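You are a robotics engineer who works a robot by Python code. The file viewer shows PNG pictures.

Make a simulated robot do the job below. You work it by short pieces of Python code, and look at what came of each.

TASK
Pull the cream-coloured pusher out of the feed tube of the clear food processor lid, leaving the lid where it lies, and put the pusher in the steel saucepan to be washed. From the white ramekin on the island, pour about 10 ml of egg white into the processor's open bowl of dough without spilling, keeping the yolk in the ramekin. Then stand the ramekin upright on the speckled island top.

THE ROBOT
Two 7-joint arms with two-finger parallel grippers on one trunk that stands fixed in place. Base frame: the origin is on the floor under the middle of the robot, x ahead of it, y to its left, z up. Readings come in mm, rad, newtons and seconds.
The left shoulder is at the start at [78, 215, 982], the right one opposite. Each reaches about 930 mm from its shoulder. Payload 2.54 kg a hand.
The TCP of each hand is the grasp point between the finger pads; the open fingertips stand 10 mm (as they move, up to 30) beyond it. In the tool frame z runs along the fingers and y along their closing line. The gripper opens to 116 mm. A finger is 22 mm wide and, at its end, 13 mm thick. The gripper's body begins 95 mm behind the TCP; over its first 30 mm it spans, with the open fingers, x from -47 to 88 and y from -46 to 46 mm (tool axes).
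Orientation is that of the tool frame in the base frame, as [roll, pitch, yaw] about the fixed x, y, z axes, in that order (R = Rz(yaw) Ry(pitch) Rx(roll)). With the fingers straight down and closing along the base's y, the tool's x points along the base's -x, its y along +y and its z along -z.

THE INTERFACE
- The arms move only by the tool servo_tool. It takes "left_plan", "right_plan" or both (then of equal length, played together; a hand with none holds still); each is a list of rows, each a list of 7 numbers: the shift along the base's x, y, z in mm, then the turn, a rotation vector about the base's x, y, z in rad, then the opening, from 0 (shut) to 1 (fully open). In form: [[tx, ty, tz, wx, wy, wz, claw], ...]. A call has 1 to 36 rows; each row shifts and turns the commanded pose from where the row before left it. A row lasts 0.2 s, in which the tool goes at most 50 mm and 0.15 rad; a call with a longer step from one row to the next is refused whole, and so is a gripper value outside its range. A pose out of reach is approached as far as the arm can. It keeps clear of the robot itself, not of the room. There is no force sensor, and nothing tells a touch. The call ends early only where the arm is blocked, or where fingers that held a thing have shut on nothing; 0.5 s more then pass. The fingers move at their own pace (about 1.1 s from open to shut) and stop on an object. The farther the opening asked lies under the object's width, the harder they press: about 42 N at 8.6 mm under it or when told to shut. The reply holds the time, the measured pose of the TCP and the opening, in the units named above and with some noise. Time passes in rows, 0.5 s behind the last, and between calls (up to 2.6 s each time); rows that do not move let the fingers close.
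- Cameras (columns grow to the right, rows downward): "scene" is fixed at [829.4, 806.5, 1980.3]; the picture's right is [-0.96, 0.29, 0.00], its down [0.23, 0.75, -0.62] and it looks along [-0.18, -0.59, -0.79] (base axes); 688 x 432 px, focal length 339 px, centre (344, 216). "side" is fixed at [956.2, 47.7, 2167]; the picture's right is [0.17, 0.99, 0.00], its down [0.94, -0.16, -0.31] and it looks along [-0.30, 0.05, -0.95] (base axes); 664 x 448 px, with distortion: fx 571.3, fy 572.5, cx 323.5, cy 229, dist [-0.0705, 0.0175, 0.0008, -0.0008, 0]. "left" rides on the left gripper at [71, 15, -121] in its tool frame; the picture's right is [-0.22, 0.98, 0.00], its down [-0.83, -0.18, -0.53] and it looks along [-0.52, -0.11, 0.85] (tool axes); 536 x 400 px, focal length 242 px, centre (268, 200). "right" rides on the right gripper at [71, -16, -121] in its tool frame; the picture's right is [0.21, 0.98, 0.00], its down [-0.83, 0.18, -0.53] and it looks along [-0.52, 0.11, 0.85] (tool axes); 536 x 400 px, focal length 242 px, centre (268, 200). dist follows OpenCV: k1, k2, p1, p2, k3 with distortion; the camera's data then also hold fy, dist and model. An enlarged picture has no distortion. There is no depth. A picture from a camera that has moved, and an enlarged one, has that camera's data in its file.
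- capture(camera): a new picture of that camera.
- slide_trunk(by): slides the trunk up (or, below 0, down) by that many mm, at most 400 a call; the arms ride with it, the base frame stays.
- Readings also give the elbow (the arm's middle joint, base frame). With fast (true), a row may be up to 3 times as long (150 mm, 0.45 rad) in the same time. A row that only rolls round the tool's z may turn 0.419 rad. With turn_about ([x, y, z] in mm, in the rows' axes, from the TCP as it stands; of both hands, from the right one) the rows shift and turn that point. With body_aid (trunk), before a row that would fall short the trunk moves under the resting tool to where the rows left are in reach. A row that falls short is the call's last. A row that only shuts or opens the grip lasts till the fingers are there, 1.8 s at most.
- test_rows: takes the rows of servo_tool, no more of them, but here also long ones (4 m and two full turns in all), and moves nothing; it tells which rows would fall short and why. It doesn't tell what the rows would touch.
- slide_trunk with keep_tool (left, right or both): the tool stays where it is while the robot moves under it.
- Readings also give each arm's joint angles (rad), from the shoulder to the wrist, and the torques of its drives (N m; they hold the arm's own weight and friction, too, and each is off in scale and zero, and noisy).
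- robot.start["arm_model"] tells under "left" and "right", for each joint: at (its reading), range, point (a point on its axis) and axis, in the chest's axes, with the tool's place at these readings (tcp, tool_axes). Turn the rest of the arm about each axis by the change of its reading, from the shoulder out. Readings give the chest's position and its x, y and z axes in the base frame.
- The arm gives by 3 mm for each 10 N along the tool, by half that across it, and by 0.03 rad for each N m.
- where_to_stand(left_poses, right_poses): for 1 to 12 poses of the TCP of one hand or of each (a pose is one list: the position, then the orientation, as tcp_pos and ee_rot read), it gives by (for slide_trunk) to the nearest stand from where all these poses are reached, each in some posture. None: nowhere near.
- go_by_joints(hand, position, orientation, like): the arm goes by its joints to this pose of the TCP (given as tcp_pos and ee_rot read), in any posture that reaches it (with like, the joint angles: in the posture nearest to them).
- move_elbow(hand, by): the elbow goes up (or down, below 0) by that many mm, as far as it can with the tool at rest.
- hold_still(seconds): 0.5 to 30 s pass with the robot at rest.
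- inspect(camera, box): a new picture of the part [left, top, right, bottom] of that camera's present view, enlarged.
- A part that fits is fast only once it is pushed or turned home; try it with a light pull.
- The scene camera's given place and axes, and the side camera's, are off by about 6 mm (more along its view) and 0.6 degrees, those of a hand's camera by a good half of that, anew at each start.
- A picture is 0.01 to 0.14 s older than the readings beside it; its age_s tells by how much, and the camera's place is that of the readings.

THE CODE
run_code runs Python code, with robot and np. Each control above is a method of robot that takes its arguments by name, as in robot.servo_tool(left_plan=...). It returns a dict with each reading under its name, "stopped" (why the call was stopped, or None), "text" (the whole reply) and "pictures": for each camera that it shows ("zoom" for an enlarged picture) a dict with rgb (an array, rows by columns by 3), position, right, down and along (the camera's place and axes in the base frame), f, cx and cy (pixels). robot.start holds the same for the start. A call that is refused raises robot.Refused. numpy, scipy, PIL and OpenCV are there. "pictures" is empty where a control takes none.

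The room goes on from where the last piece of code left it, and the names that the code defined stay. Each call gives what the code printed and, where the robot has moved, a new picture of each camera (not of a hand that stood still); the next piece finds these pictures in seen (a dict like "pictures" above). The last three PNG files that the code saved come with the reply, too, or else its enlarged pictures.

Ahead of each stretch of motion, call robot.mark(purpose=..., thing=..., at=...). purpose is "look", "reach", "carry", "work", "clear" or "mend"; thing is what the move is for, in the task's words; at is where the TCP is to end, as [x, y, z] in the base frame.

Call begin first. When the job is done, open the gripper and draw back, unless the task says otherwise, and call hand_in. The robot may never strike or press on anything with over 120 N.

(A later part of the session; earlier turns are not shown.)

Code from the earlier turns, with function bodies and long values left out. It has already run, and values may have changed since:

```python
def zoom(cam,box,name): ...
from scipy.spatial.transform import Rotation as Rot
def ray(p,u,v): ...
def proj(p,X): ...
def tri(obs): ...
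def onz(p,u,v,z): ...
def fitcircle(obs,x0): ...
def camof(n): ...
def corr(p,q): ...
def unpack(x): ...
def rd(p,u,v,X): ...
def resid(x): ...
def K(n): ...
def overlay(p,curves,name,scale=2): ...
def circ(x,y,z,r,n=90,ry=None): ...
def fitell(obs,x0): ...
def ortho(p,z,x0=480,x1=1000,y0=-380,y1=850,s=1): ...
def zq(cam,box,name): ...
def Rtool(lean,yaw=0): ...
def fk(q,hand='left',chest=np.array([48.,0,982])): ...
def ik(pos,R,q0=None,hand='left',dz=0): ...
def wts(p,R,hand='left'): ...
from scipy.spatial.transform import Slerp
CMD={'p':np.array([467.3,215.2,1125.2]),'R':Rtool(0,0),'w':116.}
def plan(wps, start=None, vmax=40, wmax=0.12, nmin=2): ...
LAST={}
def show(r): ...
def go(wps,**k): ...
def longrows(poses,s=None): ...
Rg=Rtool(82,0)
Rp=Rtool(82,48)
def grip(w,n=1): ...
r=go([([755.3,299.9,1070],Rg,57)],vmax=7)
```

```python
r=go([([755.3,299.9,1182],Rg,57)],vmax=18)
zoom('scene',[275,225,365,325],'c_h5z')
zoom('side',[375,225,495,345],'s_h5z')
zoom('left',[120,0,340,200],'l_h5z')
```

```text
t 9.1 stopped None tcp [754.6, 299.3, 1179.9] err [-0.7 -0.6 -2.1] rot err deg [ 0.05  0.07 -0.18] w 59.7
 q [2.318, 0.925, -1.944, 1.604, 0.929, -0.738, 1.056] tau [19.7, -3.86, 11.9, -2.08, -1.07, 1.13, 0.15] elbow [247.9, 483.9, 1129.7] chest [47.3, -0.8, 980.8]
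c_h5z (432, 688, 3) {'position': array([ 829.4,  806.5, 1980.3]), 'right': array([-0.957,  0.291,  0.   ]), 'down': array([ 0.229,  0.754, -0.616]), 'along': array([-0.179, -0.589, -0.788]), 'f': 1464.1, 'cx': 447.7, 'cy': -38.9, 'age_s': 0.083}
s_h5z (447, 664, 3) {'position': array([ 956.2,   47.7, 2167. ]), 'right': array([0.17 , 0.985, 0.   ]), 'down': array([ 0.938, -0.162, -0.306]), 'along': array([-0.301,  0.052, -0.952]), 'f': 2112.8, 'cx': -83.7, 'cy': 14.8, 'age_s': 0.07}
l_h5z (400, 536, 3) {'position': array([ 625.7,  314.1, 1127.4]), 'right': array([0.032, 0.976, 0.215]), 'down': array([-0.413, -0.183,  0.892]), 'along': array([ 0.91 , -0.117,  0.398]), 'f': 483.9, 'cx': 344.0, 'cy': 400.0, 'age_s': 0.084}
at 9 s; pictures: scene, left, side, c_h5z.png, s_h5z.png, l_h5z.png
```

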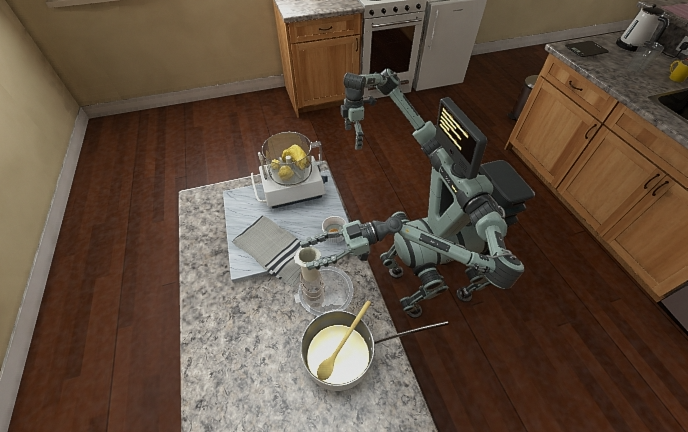

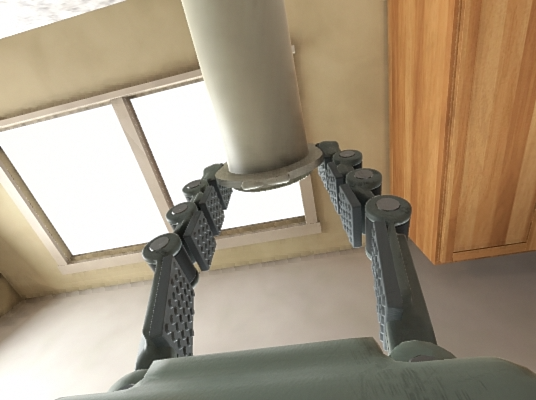

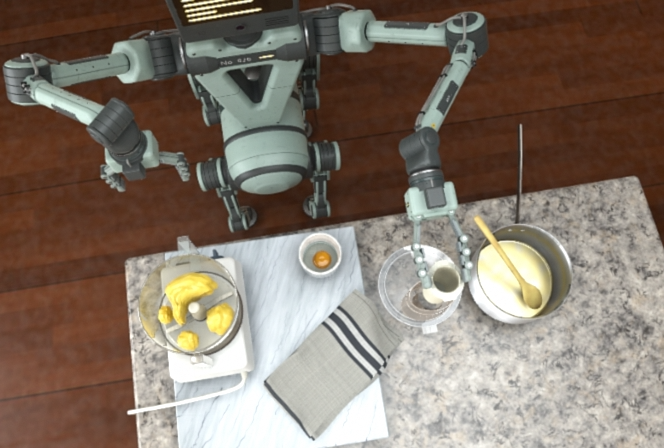

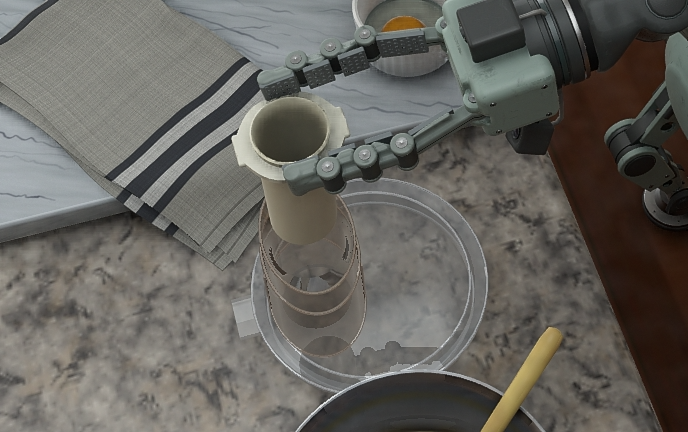

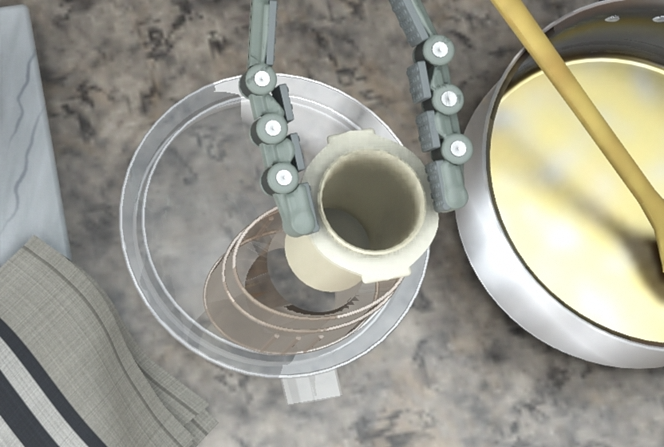

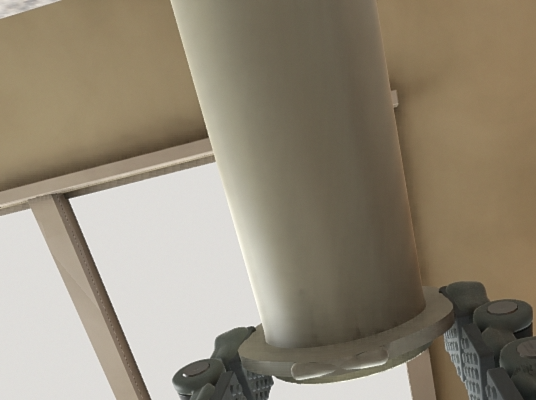

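```python
Cc,Ss=K('c_h5z'),K('s_h5z')
top=fitcircle([(Cc,[(290,94),(249,129),(331,129),(290,165)]),(Ss,[(371,149),(319,203),(424,203),(371,256)])],[772,301,1173,26]);print(top)
bot=fitcircle([(Cc,[(303,245),(270,222),(337,214),(282,238),(325,237)]),(Ss,[(285,243),(332,291),(298,277),(355,285)])],[772,301,1060,24]);print(bot)
zq('scene',[292,240,332,290],'c_h5y');zq('side',[410,258,470,312],'s_h5y')
overlay(K('c_h5y'),[circ(*top[0]),circ(*bot[0])],'o1');overlay(K('s_h5y'),[circ(*top[0]),circ(*bot[0])],'o2')
overlay(K('s_pan'),[circ(751.3,510.9,1010,102.5),circ(751.3,511,916,90),circ(765,458,916,24),np.linspace([630,428.4,1044],[766,521,956],40)],'o3')
```

```text
(array([ 773. ,  299.7, 1176.3,   26.1]), array([ 0.6,  0.3,  0.2,  0.7,  0.1, -1. , -1. ,  0. ]))
(array([ 772.5,  300.7, 1063.7,   23.4]), array([ 0.3,  0.8, -0.2, -0.2,  0.1,  0.2, -0.6, -0.1, -0.3]))
at 9 s; pictures: o1.png, o2.png, o3.png
```

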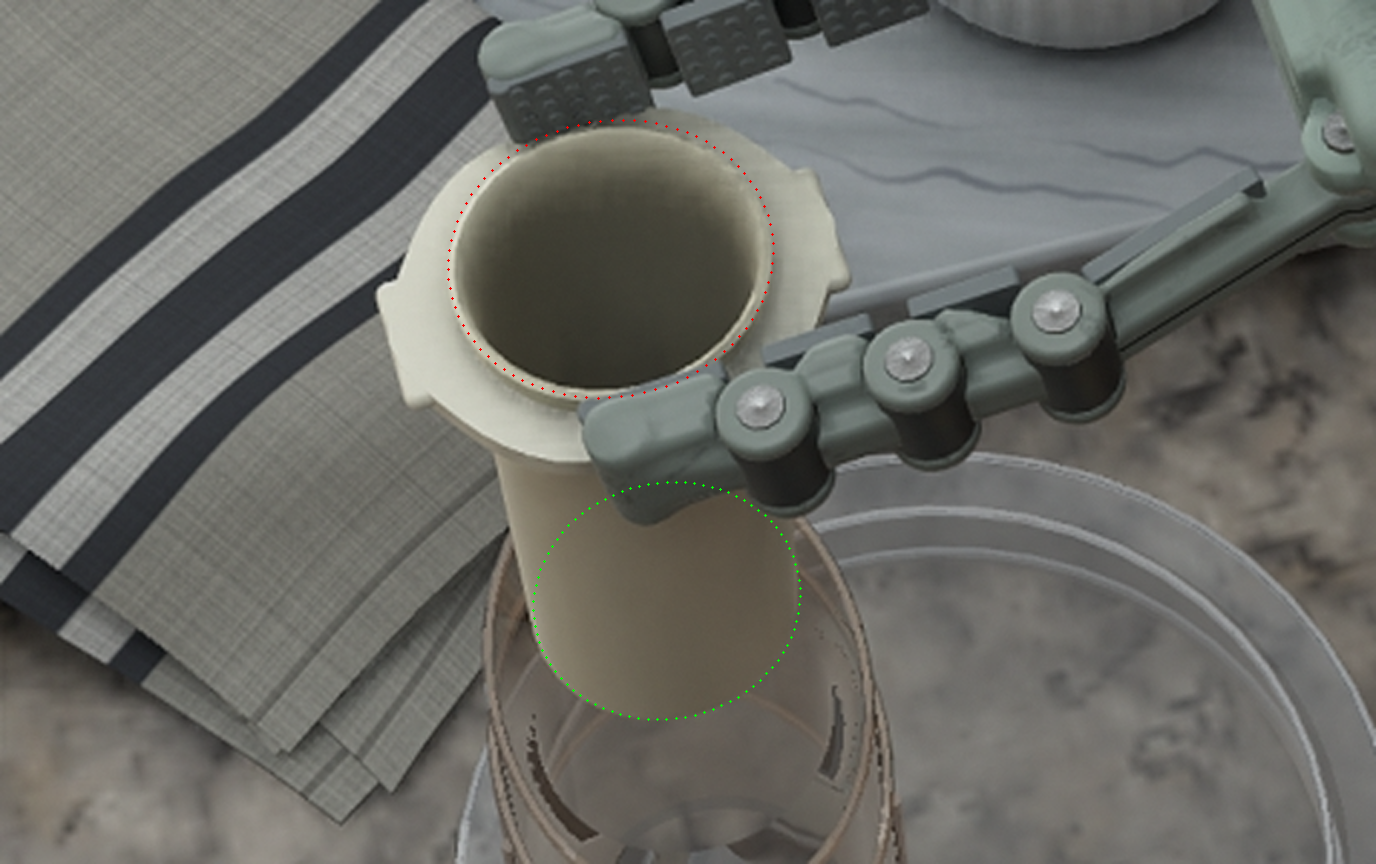

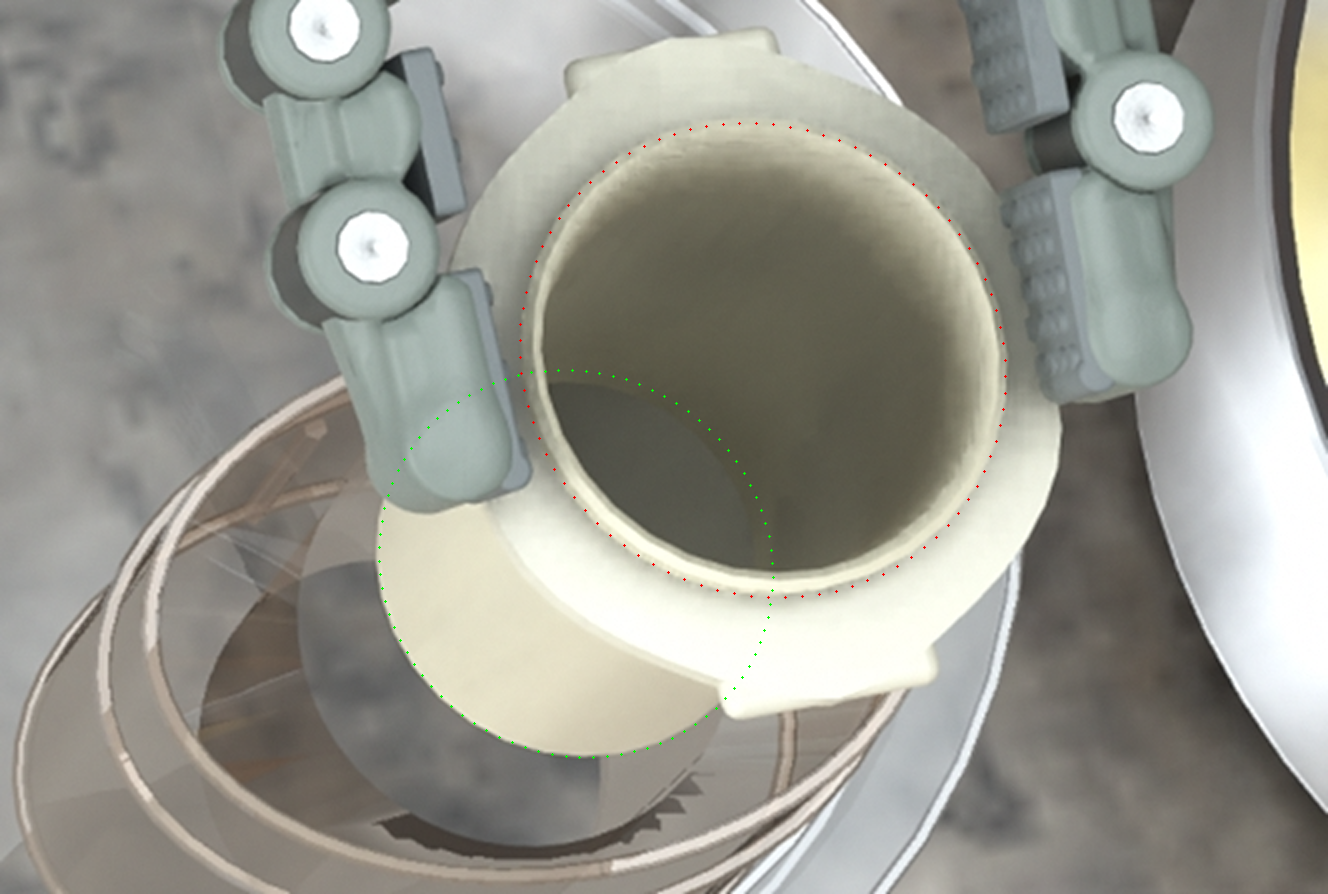

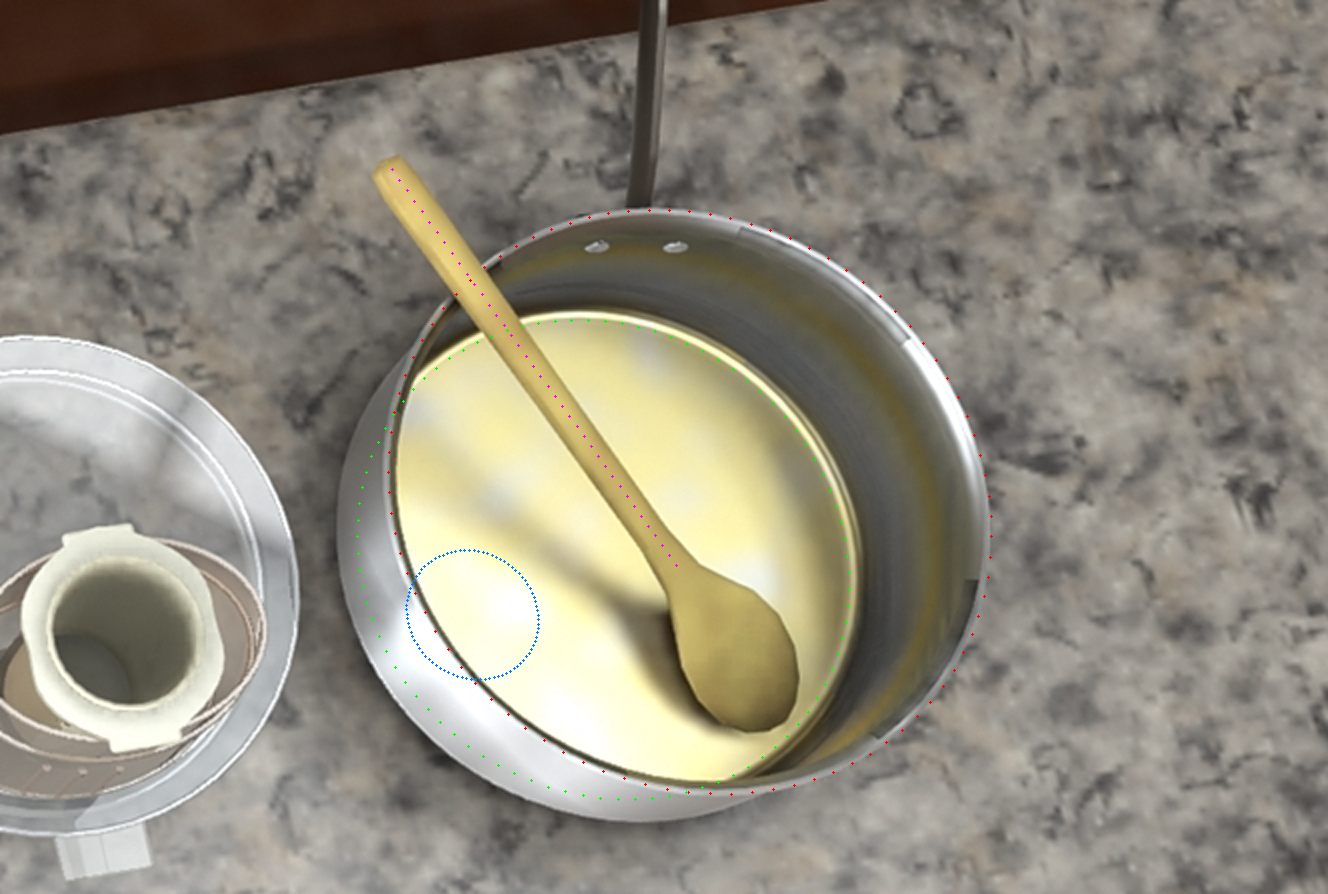

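```python
robot.mark(purpose='carry',thing='cream-coloured pusher',at=[754,446,1036])
wp=[([755,370,1182],Rtool(82,22),57),([754,438,1165],Rtool(82,44),57),([754,446,1125],Rp,57),([754,446,1046],Rp,57)]
rows,e=plan(wp,vmax=28,wmax=.11);print(len(rows),robot.test_rows(left_plan=rows)['text'])
r=go(wp,vmax=28,wmax=.11)
zoom('scene',[285,265,405,395],'c_h6z')
zoom('side',[400,195,580,335],'s_h6z')
```

```text
13 every row is in reach
t 12.0 stopped None tcp [752.6, 447.9, 1045.7] err [-1.4  1.9 -0.3] rot err deg [-0.21  0.03 -0.04] w 59.7
 q [2.124, 0.777, -2.129, 1.503, 0.524, -1.417, 1.667] tau [21.8, -2.5, 10.27, -3.22, -1.63, -0.29, 0.02] elbow [306.6, 446.9, 1109.0] chest [47.3, -0.8, 980.8]
c_h6z (432, 688, 3) {'position': array([ 829.4,  806.5, 1980.3]), 'right': array([-0.957,  0.291,  0.   ]), 'down': array([ 0.229,  0.754, -0.616]), 'along': array([-0.179, -0.589, -0.788]), 'f': 1126.3, 'cx': 340.7, 'cy': -162.8, 'age_s': 0.095}
s_h6z (447, 664, 3) {'position': array([ 956.2,   47.7, 2167. ]), 'right': array([0.17 , 0.985, 0.   ]), 'down': array([ 0.938, -0.162, -0.306]), 'along': array([-0.301,  0.052, -0.952]), 'f': 1797.8, 'cx': -199.3, 'cy': 108.6, 'age_s': 0.082}
at 12 s; pictures: scene, left, side, c_h6z.png, s_h6z.png
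```

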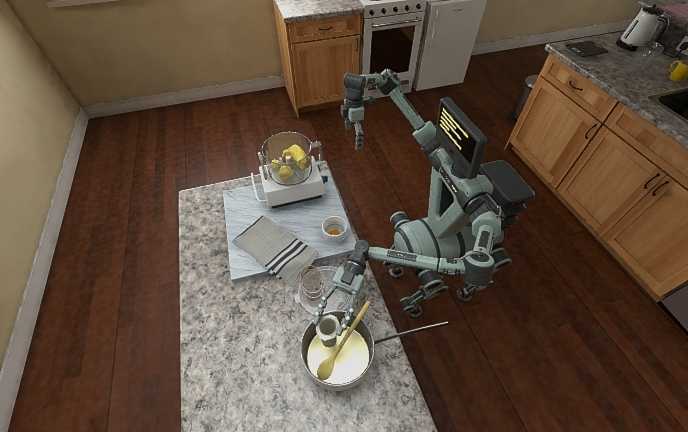

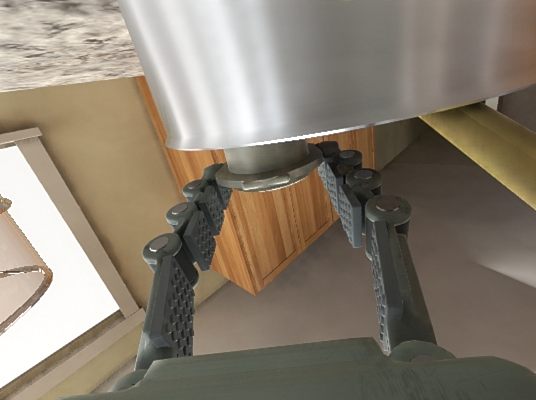

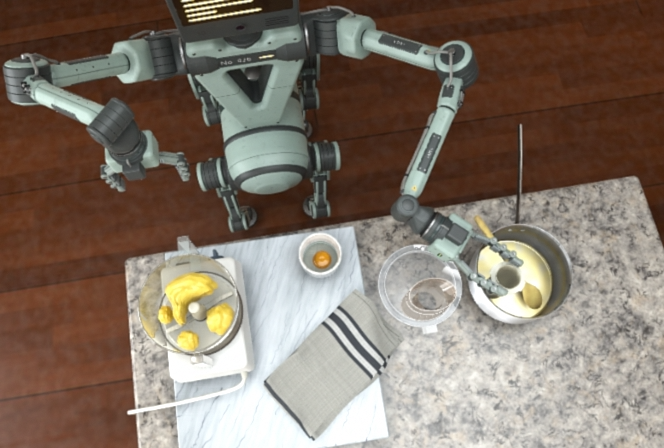

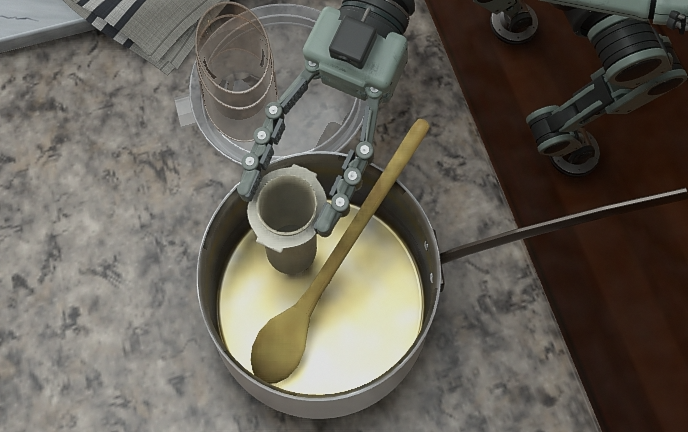

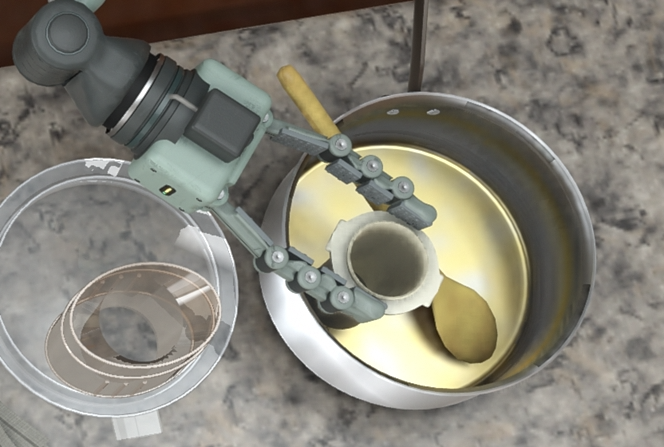

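```python
def fz(r,ref):
    q=np.array(r['left_joint angles']);p0=fk(q)[0];J=[]
    for i in range(7):
        d=np.zeros(7);d[i]=1e-4;J.append((fk(q+d)[0]-p0)/1e-4/1000)
    J=np.array(J);dt=np.array(r['left_joint torques'])-np.array(ref)
    return -np.linalg.lstsq(J,dt,rcond=None)[0]
ref=list(LAST['left_joint torques'])
zq('left',[190,120,350,220],'l_ref')
r=go([([754.5,445,1035.5],Rp,57)],vmax=4)
print(fz(r,ref))
zoom('left',[190,120,350,220],'l_h7z')
zoom('scene',[305,305,365,365],'c_h7z')
```

```text
t 13.4 stopped None tcp [752.9, 445.4, 1036.3] err [-1.6  0.4  0.8] rot err deg [-0.21  0.03 -0.09] w 59.7
 q [2.107, 0.777, -2.129, 1.506, 0.513, -1.421, 1.682] tau [22.13, -2.42, 10.63, -2.86, -1.69, -0.27, -0.03] elbow [309.4, 444.8, 1104.9] chest [47.3, -0.8, 980.8]
[ 1.521  0.616 -0.393]
l_h7z (400, 536, 3) {'position': array([655.2, 358.4, 983.6]), 'right': array([-0.706,  0.676,  0.21 ]), 'down': array([-0.14 , -0.425,  0.895]), 'along': array([0.695, 0.602, 0.394]), 'f': 810.5, 'cx': 261.3, 'cy': 300.5, 'age_s': 0.061}
c_h7z (432, 688, 3) {'position': array([ 829.4,  806.5, 1980.3]), 'right': array([-0.957,  0.291,  0.   ]), 'down': array([ 0.229,  0.754, -0.616]), 'along': array([-0.179, -0.589, -0.788]), 'f': 2440.2, 'cx': 408.8, 'cy': -640.8, 'age_s': 0.093}
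at 13 s; pictures: scene, left, side, l_h7z.png, c_h7z.png
```

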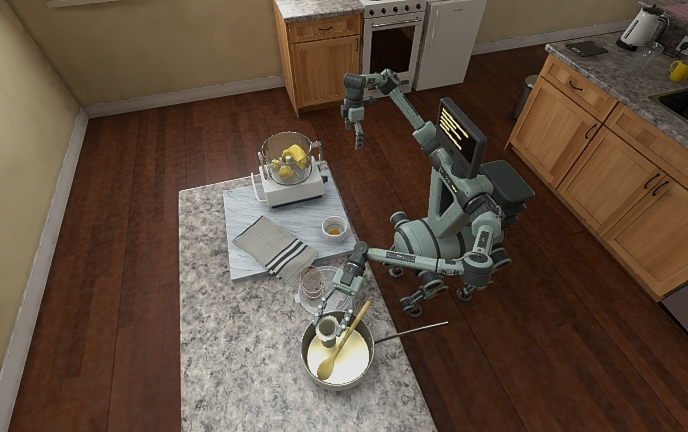

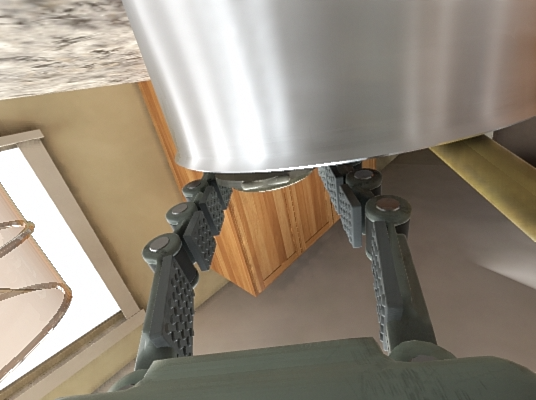

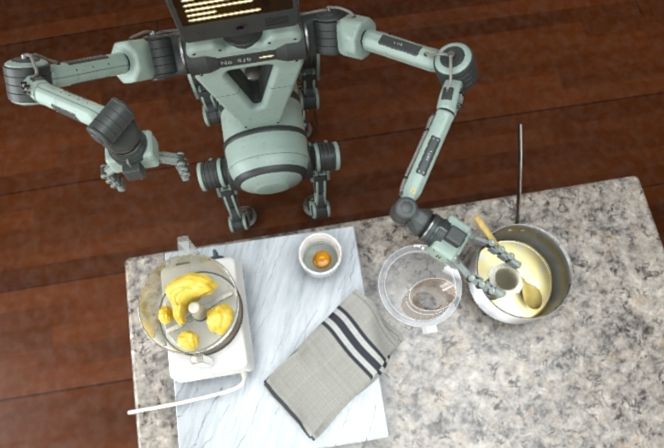

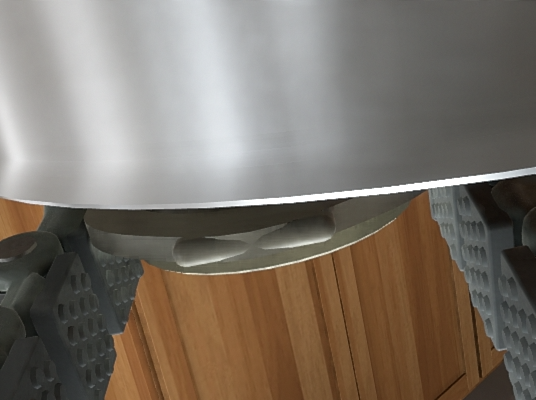

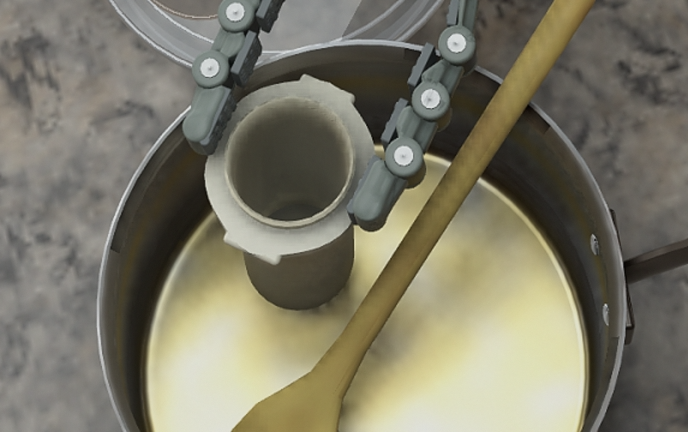

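```python
ref=list((np.array(ref)+LAST['left_joint torques'])/2)
r=go([([754.5,445,1032.3],Rp,57)],vmax=3)
print(fz(r,ref))
zoom('left',[190,120,350,220],'l_h8z')
zoom('scene',[305,305,365,365],'c_h8z')
```

```text
t 14.2 stopped None tcp [754.7, 443.9, 1035.2] err [ 0.2 -1.1  2.9] rot err deg [ 0.15 -0.25  0.13] w 59.7
 q [2.1, 0.775, -2.128, 1.506, 0.499, -1.422, 1.689] tau [17.44, -2.36, 7.7, -0.59, -0.3, -0.44, 0.17] elbow [310.1, 449.8, 1104.3] chest [46.8, -1.1, 981.0]
[4.188 2.368 7.271]
l_h8z (400, 536, 3) {'position': array([656.1, 359.2, 982.4]), 'right': array([-0.707,  0.674,  0.212]), 'down': array([-0.145, -0.432,  0.89 ]), 'along': array([0.692, 0.599, 0.403]), 'f': 810.5, 'cx': 261.3, 'cy': 300.5, 'age_s': 0.093}
c_h8z (432, 688, 3) {'position': array([ 829.4,  806.5, 1980.3]), 'right': array([-0.957,  0.291,  0.   ]), 'down': array([ 0.229,  0.754, -0.616]), 'along': array([-0.179, -0.589, -0.788]), 'f': 2440.2, 'cx': 408.8, 'cy': -640.8, 'age_s': 0.092}
at 14 s; pictures: scene, side, l_h8z.png, c_h8z.png
```

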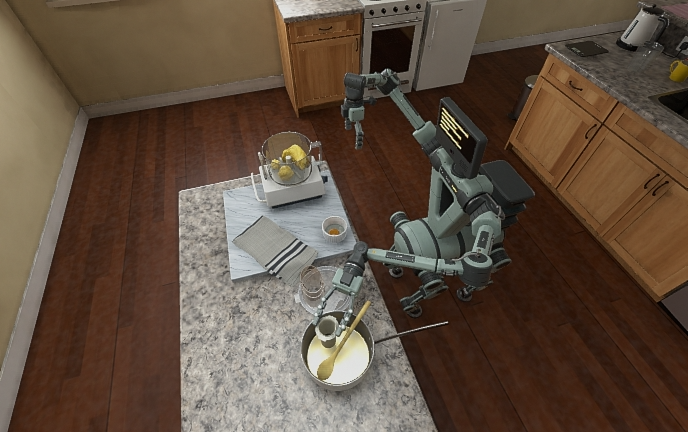

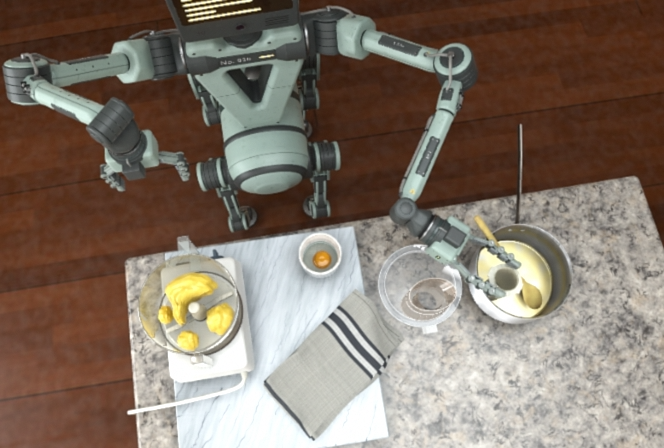

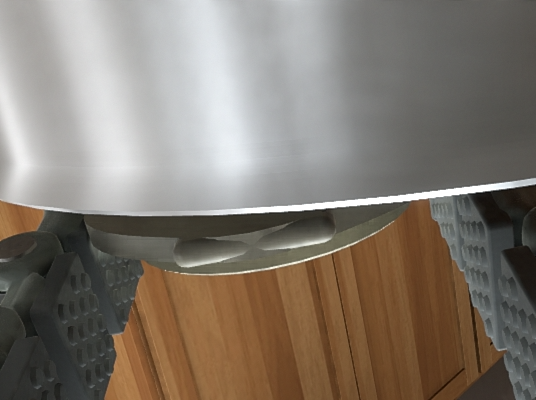

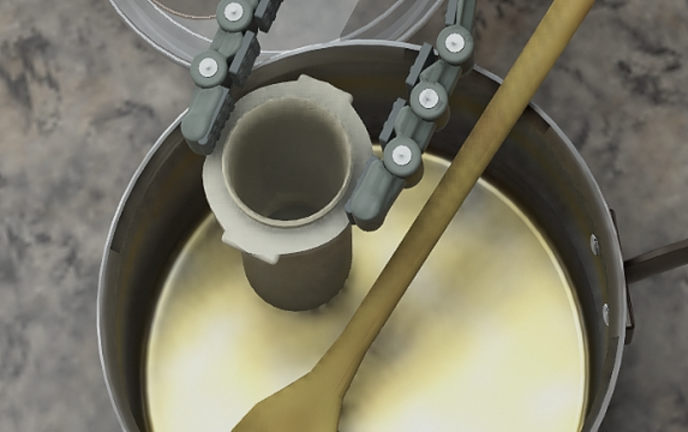

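```python
s_,c_,l_=K('s_ram'),K('c_ram'),K('l_ram')
print('rim inner',fitcircle([(s_,[(333,111),(223,215),(443,215),(333,320)]),(c_,[(340,114),(230,203),(450,200),(340,291)]),(l_,[(135,235),(379,250),(240,164),(280,337)])],[638,95,993,42]))
print('liquid',fitcircle([(s_,[(333,147),(236,240),(432,240),(265,175),(402,175)]),(c_,[(340,181),(246,243),(436,238),(280,199),(400,198)]),(l_,[(175,182),(215,230),(290,252),(365,223)])],[638,95,960,38]))
print('liquid inner ring',fitcircle([(s_,[(333,156),(240,240),(430,245),(268,182),(400,182)]),(c_,[(340,189),(280,206),(400,205)]),(l_,[(183,182),(220,224),(290,243),(355,218)])],[638,95,960,38]))
print('outer bottom',fitcircle([(s_,[(335,352),(260,325),(410,325)]),(c_,[(342,362),(255,325),(430,322)]),(l_,[(270,76),(200,100),(360,108)])],[638,95,940,42]))
print('yolk',fitcircle([(s_,[(343,198),(290,250),(397,250),(343,301)]),(c_,[(334,226),(281,268),(388,268)]),(l_,[(234,175),(290,226),(335,208)])],[642,95,950,20]))
print('yolk cap',fitcircle([(s_,[(343,229),(327,245),(359,245),(343,260)]),(l_,[(271,198),(304,198),(287,185),(288,211)])],[642,95,960,6]))
cs=[circ(637.8,94.6,993.2,46.2),circ(637.8,94.6,993.2,42),circ(637.8,94.6,960,39),circ(637.8,94.6,939,42),circ(637.8,94.6,983,46.2)]
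overlay(s_,cs,'o1');overlay(c_,cs,'o2');overlay(l_,cs,'o3')
```

```text
rim inner (array([637.8,  94.5, 993.5,  41.7]), array([-0.7,  0.4, -0. , -0.2, -0.1, -0.4,  0.4,  0.2,  0.1,  0.1, -0. ,  0.3]))
liquid (array([638. ,  94.4, 954.8,  38.3]), array([-0. ,  0.1,  0.2, -0.1, -0.4, -0. , -0.6,  0.4, -0.2, -0.5,  0.8, -0. ,  0.2,  0.2]))
liquid inner ring (array([638.6,  93.9, 950.9,  36.9]), array([-0.6, -0.4,  1.3, -0.6,  0. , -0. ,  0.1,  0.6,  0.6,  0.3, -0.1, -1.2]))
outer bottom (array([638.2,  94.7, 948.3,  42.9]), array([ 0.1,  0.6,  0.8,  0.1, -1.4, -0.2,  0.7, -0.9,  0.1]))
yolk (array([641.8,  97.5, 954.6,  20.8]), array([-0.3,  0.1,  0.3,  0.3, -0.4, -0.5,  0.4,  0.1,  0.7, -0.7]))
yolk cap (array([642. ,  97.7, 961.4,   6.3]), array([ 0. ,  0.2, -0.3, -0.1, -0.4,  0.1,  0.2,  0.3]))
at 14 s; pictures: o1.png, o2.png, o3.png
```

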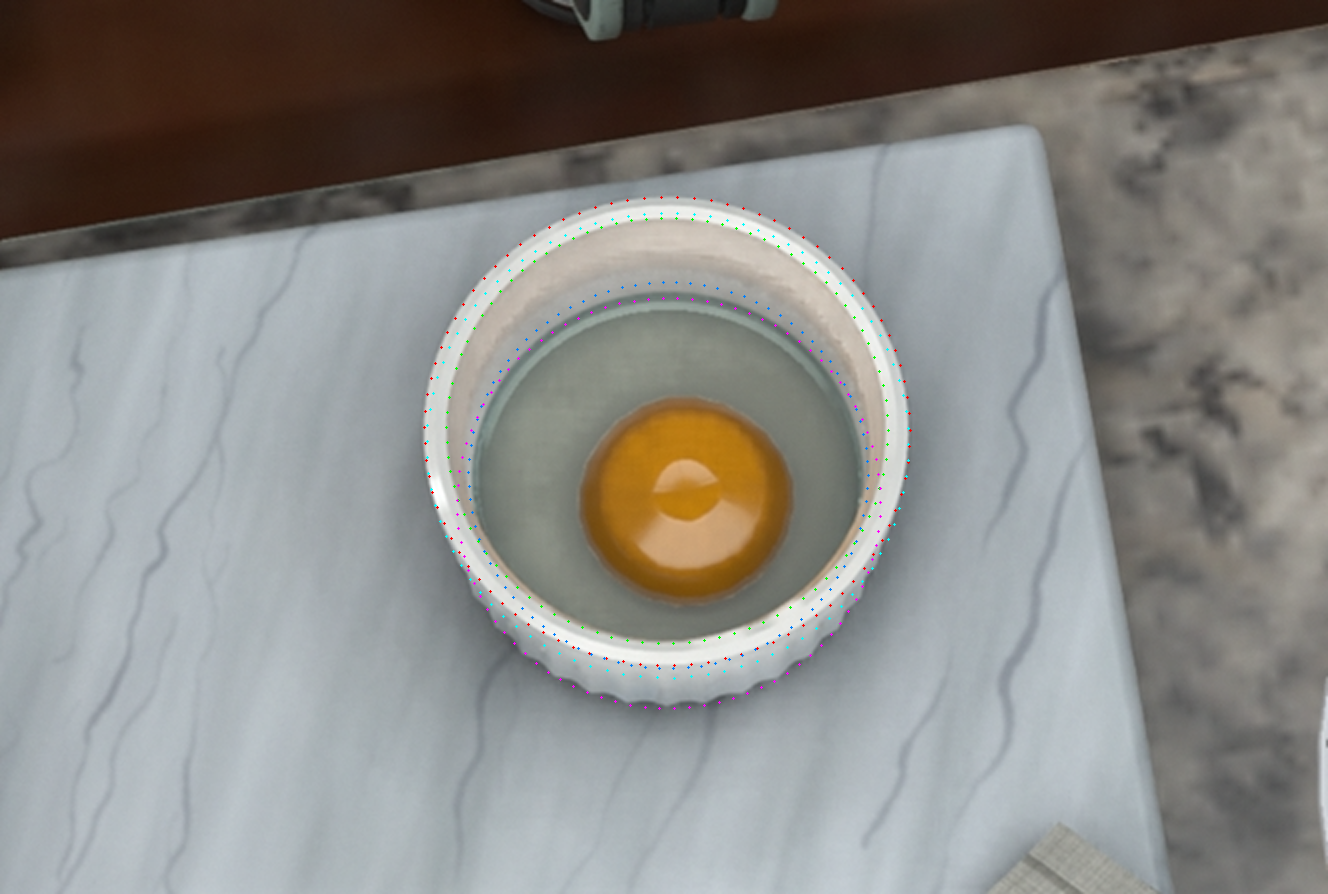

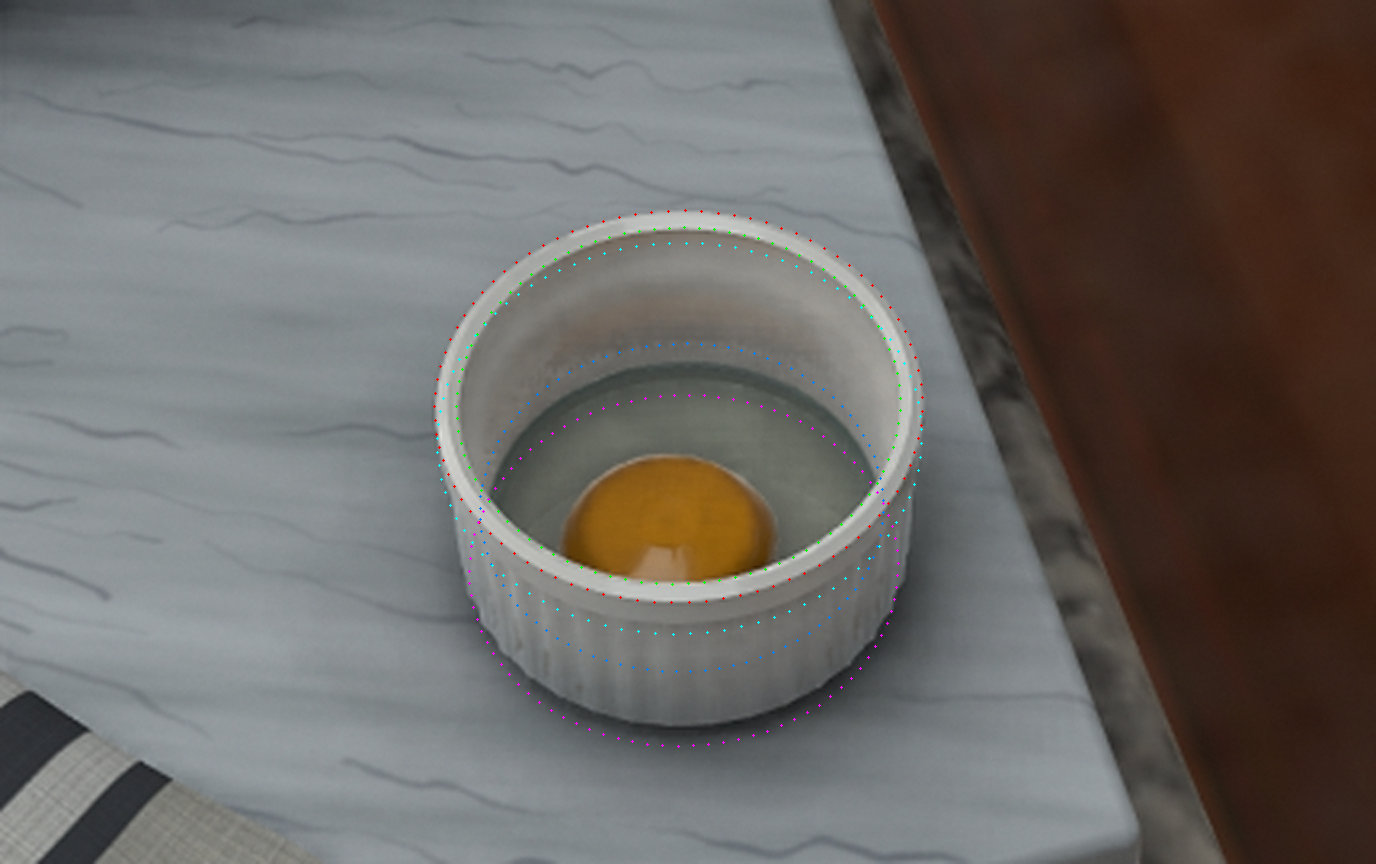

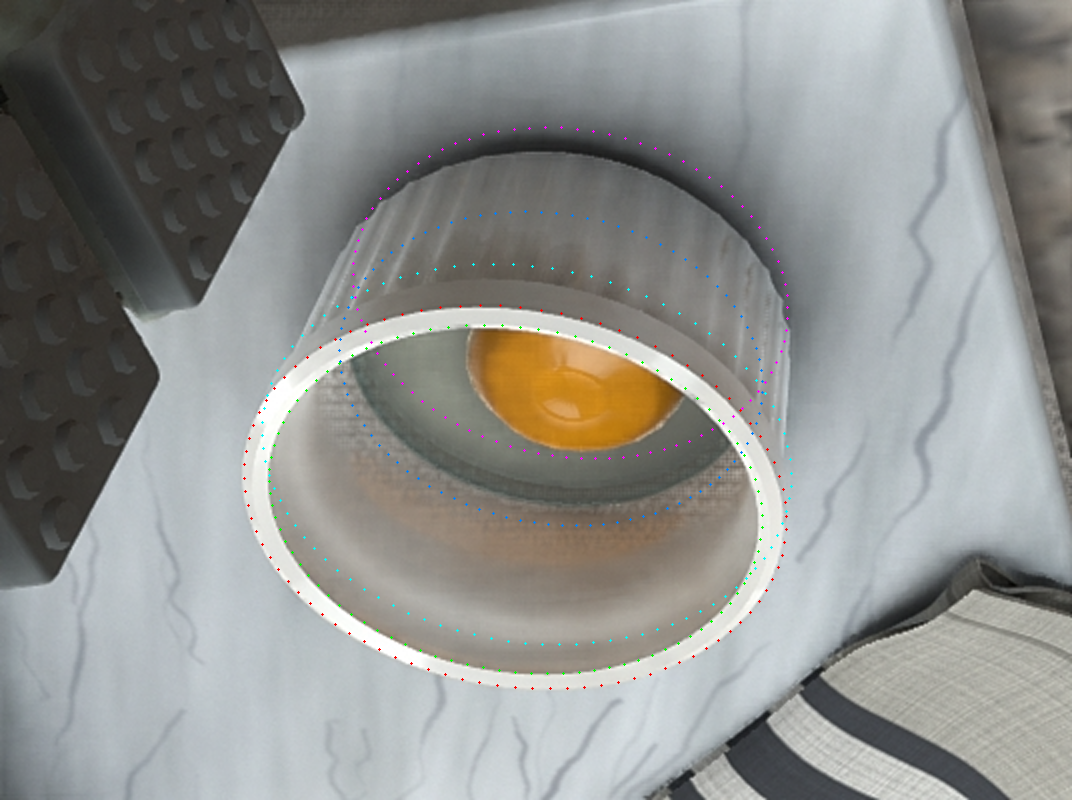

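```python
FL=Rot.from_euler('z',180,degrees=True)
def Rf(lean,yaw): return Rtool(lean,yaw)*FL
LE=25;YW=-25
Rr=Rf(LE,YW);dr=Rr.apply([0,0,1])
print(np.degrees((Rr*Rp.inv()).as_rotvec()),np.degrees((Rr*Rp.inv()).magnitude()))
G=np.array([637.8,94.6,989.])-5*dr
sl=Slerp([0,1],Rot.concatenate([Rp,Rr]))
wp=[([754.5,445,1062],Rp,74),([735,423,1115],sl(.05),80),([660,280,1135],sl(.5),100),(G-100*dr,sl(.95),116),(G-62*dr,Rr,116)]
st=dict(CMD);st['w']=72
rows,e=plan(wp,start=st,vmax=40,wmax=.135);print(len(rows),robot.test_rows(left_plan=rows)['text'])
seq=[(w[0],w[1]) for w in wp]+[(G,Rr),(G+[0,0,120],Rf(LE+5,YW)),([640,40,1260],Rf(LE+22,YW)),([725,-148,1270],Rf(LE+40,YW)),([722,-147,1247],Rf(LE+72,YW)),([725,-148,1270],Rf(LE+35,YW)),([630,100,1220],Rf(LE+10,-5)),([620,400,1160],Rf(LE+10,20)),([618,650,1120],Rf(LE+10,40)),([618,660,966],Rf(LE,40))]
print(robot.test_rows(left_plan=longrows(seq))['text'])
q=np.array(LAST['left_joint angles']);pp,RR=CMD['p'],CMD['R']
for p,R in seq:
    s2=Slerp([0,1],Rot.concatenate([RR,R]))
    for t in np.linspace(.2,1,5): q,er=ik(np.array(pp)*(1-t)+np.array(p)*t,s2(t),q)
    pp,RR=p,R;pts=fk(q)[2];print(np.round(p),q.round(2),round(er,1),'elbow',pts[3].round(),'wrist',pts[5].round())
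```

```text
[-116.693  -23.742   70.834] 138.55843254891656
21 left hand would fall short: row 18, 19, 20 (row 18: joint 3, 7 at its end (1 is at the shoulder); short by 8.0 mm and 0.052 rad; another posture of the arm reaches the last pose; with body_aid the robot looks for a place from which the rows are in reach)
left hand would fall short: row 4, 5, 6, 7, 8, 9, 10, 11, 12, 13, 14, 15 (row 4: joint 3, 7 at its end (1 is at the shoulder); short by 28.0 mm and 0.175 rad; another posture of the arm reaches the last pose; with body_aid the robot looks for a place from which the rows are in reach)
[ 754.  445. 1062.] [ 2.14  0.77 -2.11  1.48  0.54 -1.42  1.63] 0.0 elbow [ 306.  446. 1115.] wrist [ 599.  272. 1095.]
[ 735  423 1115] [ 2.21  0.72 -2.03  1.45  0.67 -1.53  1.6 ] 0.0 elbow [ 305.  431. 1139.] wrist [ 589.  245. 1162.]
[ 660  280 1135] [ 2.21  0.43 -1.67  1.09  1.27 -2.01  2.3 ] 0.0 elbow [ 342.  342. 1174.] wrist [ 586.  150. 1316.]
[ 598.  113. 1084.] [ 2.75  0.28 -2.57  1.37  2.7  -1.22  3.  ] 22.9 elbow [ 223.  300. 1290.] wrist [ 529.  151. 1308.]
[ 612.  107. 1050.] [ 2.69  0.33 -2.57  1.41  2.74 -1.09  3.  ] 35.0 elbow [ 240.  319. 1275.] wrist [ 547.  171. 1268.]
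[636.  95. 994.] [ 2.58  0.32 -2.57  1.43  2.71 -0.98  3.  ] 36.7 elbow [ 271.  315. 1257.] wrist [ 573.  164. 1212.]
[ 636.   95. 1114.] [ 2.71  0.27 -2.57  1.26  2.78 -1.13  3.  ] 26.3 elbow [ 236.  297. 1284.] wrist [ 547.  163. 1322.]
[ 640   40 1260] [ 2.81  0.16 -2.54  1.07  2.86 -1.06  3.  ] 27.6 elbow [ 205.  260. 1306.] wrist [ 496.  129. 1424.]
[ 725 -148 1270] [ 2.29 -0.37 -2.48  0.03  2.86 -1.15  3.  ] 42.4 elbow [ 332.   78. 1182.] wrist [ 569.  -39. 1396.]
[ 722 -147 1247] [ 2.2  -0.39 -2.48  0.03  2.86 -0.78  3.  ] 116.8 elbow [ 345.   70. 1157.] wrist [ 597.  -56. 1348.]
[ 725 -148 1270] [ 2.29 -0.36 -2.48  0.03  2.86 -1.19  3.  ] 37.6 elbow [ 331.   79. 1183.] wrist [ 567.  -38. 1399.]
[ 630  100 1220] [ 2.36 -0.13 -2.57  0.03  2.67 -1.91  3.  ] 73.2 elbow [ 333.  159. 1216.] wrist [ 565.  119. 1462.]
[ 620  400 1160] [ 2.29  0.28 -2.57  0.03  2.36 -1.91  3.  ] 83.5 elbow [ 343.  303. 1194.] wrist [ 582.  402. 1415.]
[ 618  650 1120] [ 2.25  0.61 -2.57  0.03  2.2  -1.58  3.  ] 41.5 elbow [ 317.  405. 1154.] wrist [ 529.  603. 1333.]
[618 660 966] [ 2.    0.69 -2.57  0.03  2.35 -1.58  3.  ] 47.8 elbow [ 337.  428. 1083.] wrist [ 571.  648. 1198.]
at 14 s; pictures: scene, side
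```

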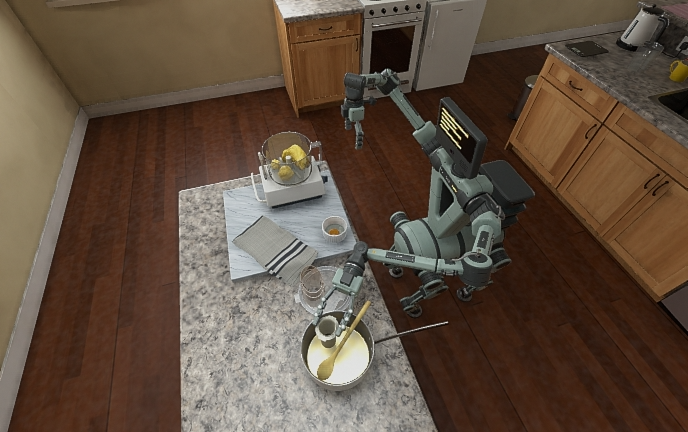

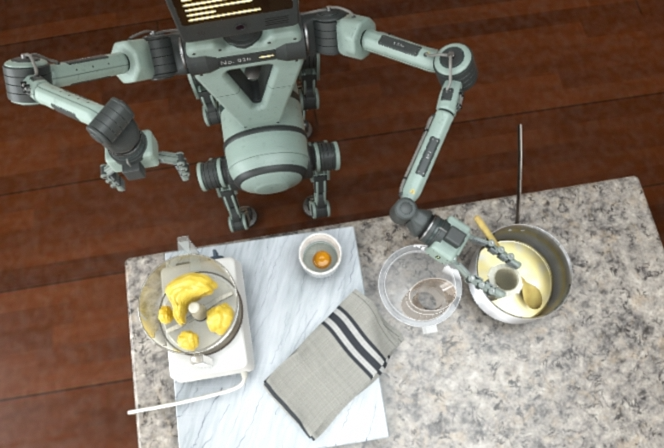

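```python
PRE=G-85*dr
qpre,er=ik(PRE,Rr,[2.2,.65,-2.0,1.6,-1.0,1.5,.45]);print(qpre.round(2),er)
q=qpre;pp,RR=PRE,Rr
for p,R in seq[5:]:
    s2=Slerp([0,1],Rot.concatenate([RR,R]))
    for t in np.linspace(.2,1,5): q,er=ik(np.array(pp)*(1-t)+np.array(p)*t,s2(t),q)
    pp,RR=p,R;pts=fk(q)[2];print(np.round(p),q.round(2),round(er,1),'elbow',pts[3].round(),'wrist',pts[5].round())
qs,er=ik([745,434,1100],Rp,LAST['left_joint angles']);print(qs.round(2))
for t in np.linspace(0,1,11):
    p,R,pts=fk(qs*(1-t)+qpre*t);print(round(t,1),p.round(),'z',R[:,2].round(2),'x',R[:,0].round(2),'wrist',pts[5].round(),'tips',(p+R@[0,70,15]).round(),(p+R@[0,-70,15]).round())
```

```text
[ 2.38  0.59 -1.88  1.5  -1.11  1.4   0.43] 0.0001435565533399717
[636.  95. 994.] [ 2.27  0.57 -1.94  1.53 -1.19  1.25  0.47] 0.0 elbow [ 317.  387. 1173.] wrist [ 546.  137. 1207.]
[ 636.   95. 1114.] [ 2.38  0.51 -1.85  1.34 -1.11  1.38  0.38] 0.0 elbow [ 299.  370. 1206.] wrist [ 529.  145. 1317.]
[ 640   40 1260] [ 2.49  0.37 -1.76  1.12 -1.14  1.31  0.38] 0.0 elbow [ 282.  324. 1245.] wrist [ 484.  113. 1420.]
[ 725 -148 1270] [ 2.37 -0.07 -1.8   0.75 -1.32  0.93  0.52] 0.0 elbow [ 324.  172. 1228.] wrist [ 532.  -58. 1369.]
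[ 722 -147 1247] [ 2.27  0.16 -1.85  1.37 -2.62  0.69  1.7 ] 0.0 elbow [ 349.  251. 1202.] wrist [ 511.  -48. 1218.]
[ 725 -148 1270] [ 2.29 -0.15 -1.56  0.55 -1.46  1.12  0.39] 0.0 elbow [ 336.  143. 1208.] wrist [ 541.  -62. 1388.]
[ 630  100 1220] [ 2.42  0.37 -1.66  1.1  -1.33  1.63  0.66] 0.0 elbow [ 300.  323. 1231.] wrist [ 496.  112. 1413.]
[ 620  400 1160] [ 2.46  0.87 -1.84  1.3  -1.56  1.68  0.68] 0.0 elbow [ 233.  470. 1166.] wrist [ 493.  354. 1353.]
[ 618  650 1120] [ 2.39  0.95 -1.95  0.82 -1.73  1.56  0.43] 0.0 elbow [ 233.  489. 1137.] wrist [ 515.  563. 1313.]
[618 660 966] [ 2.2   1.09 -1.99  0.95 -1.64  1.47  0.49] 0.0 elbow [ 226.  517. 1080.] wrist [ 542.  596. 1179.]
[ 2.19  0.75 -2.08  1.49  0.58 -1.45  1.57]
0.0 [ 745.  434. 1100.] z [ 0.66  0.74 -0.14] x [-0.09 -0.1  -0.99] wrist [ 589.  261. 1133.] tips [ 703.  492. 1098.] [ 807.  398. 1098.]
0.1 [ 787.  369. 1161.] z [0.86 0.5  0.05] x [-0.02  0.13 -0.99] wrist [ 585.  250. 1149.] tips [ 765.  436. 1170.] [ 836.  316. 1153.]
0.2 [ 804.  288. 1213.] z [0.96 0.21 0.2 ] x [ 0.11  0.37 -0.92] wrist [ 580.  239. 1165.] tips [ 800.  354. 1240.] [ 838.  228. 1193.]
0.3 [ 797.  201. 1248.] z [ 0.95 -0.11  0.28] x [ 0.29  0.58 -0.76] wrist [ 574.  228. 1181.] tips [ 806.  256. 1293.] [ 817.  143. 1211.]
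0.4 [ 772.  119. 1258.] z [ 0.87 -0.42  0.26] x [ 0.49  0.71 -0.51] wrist [ 567.  217. 1197.] tips [ 787.  153. 1320.] [ 783.   73. 1205.]
0.5 [ 736.   53. 1244.] z [ 0.75 -0.65  0.13] x [ 0.66  0.72 -0.2 ] wrist [ 560.  206. 1213.] tips [ 749.   60. 1314.] [ 744.   27. 1178.]
0.6 [ 697.   12. 1209.] z [ 0.62 -0.78 -0.08] x [0.78 0.61 0.1 ] wrist [ 552.  195. 1228.] tips [ 704.   -9. 1278.] [ 709.    9. 1139.]
0.7 [ 663.   -2. 1164.] z [ 0.51 -0.79 -0.33] x [0.85 0.4  0.35] wrist [ 543.  185. 1242.] tips [ 660.  -46. 1220.] [ 681.   19. 1098.]
0.8 [ 637.   14. 1119.] z [ 0.44 -0.68 -0.59] x [0.86 0.12 0.5 ] wrist [ 534.  174. 1256.] tips [ 625.  -47. 1155.] [ 662.   54. 1065.]
0.9 [ 618.   54. 1085.] z [ 0.4  -0.47 -0.79] x [ 0.84 -0.16  0.52] wrist [ 524.  163. 1270.] tips [ 599.  -14. 1096.] [ 650.  108. 1050.]
1.0 [ 603.  111. 1071.] z [ 0.38 -0.18 -0.91] x [ 0.82 -0.38  0.42] wrist [ 513.  153. 1284.] tips [ 579.   45. 1057.] [ 639.  171. 1057.]
at 14 s; pictures: none, as the robot has not moved
```

```python
def Rlyr(l,y,r): return Rtool(l,y)*Rot.from_euler('z',r,degrees=True)
PRE=G-70*dr
wp=[([754.5,445,1062],Rp,72),([742,428,1112],Rlyr(80,46,4),76),([700,350,1150],Rlyr(66,28,48),90),([655,255,1145],Rlyr(50,8,95),104),([618,165,1115],Rlyr(35,-12,145),116),(G-92*dr,Rlyr(26,-24,177),116),(PRE,Rr,116)]
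st=dict(CMD);st['w']=72;st['p']=CMD['p']+[0,0,2]
rows,e=plan(wp,start=st,vmax=42,wmax=.14);print(len(rows))
if len(rows)<=36: print(robot.test_rows(left_plan=rows)['text'])
seq2=[(w[0],w[1]) for w in wp]+seq[5:]
print(robot.test_rows(left_plan=longrows(seq2))['text'])
```

```text
33
every row is in reach
every row is in reach
at 14 s; pictures: scene, side
```

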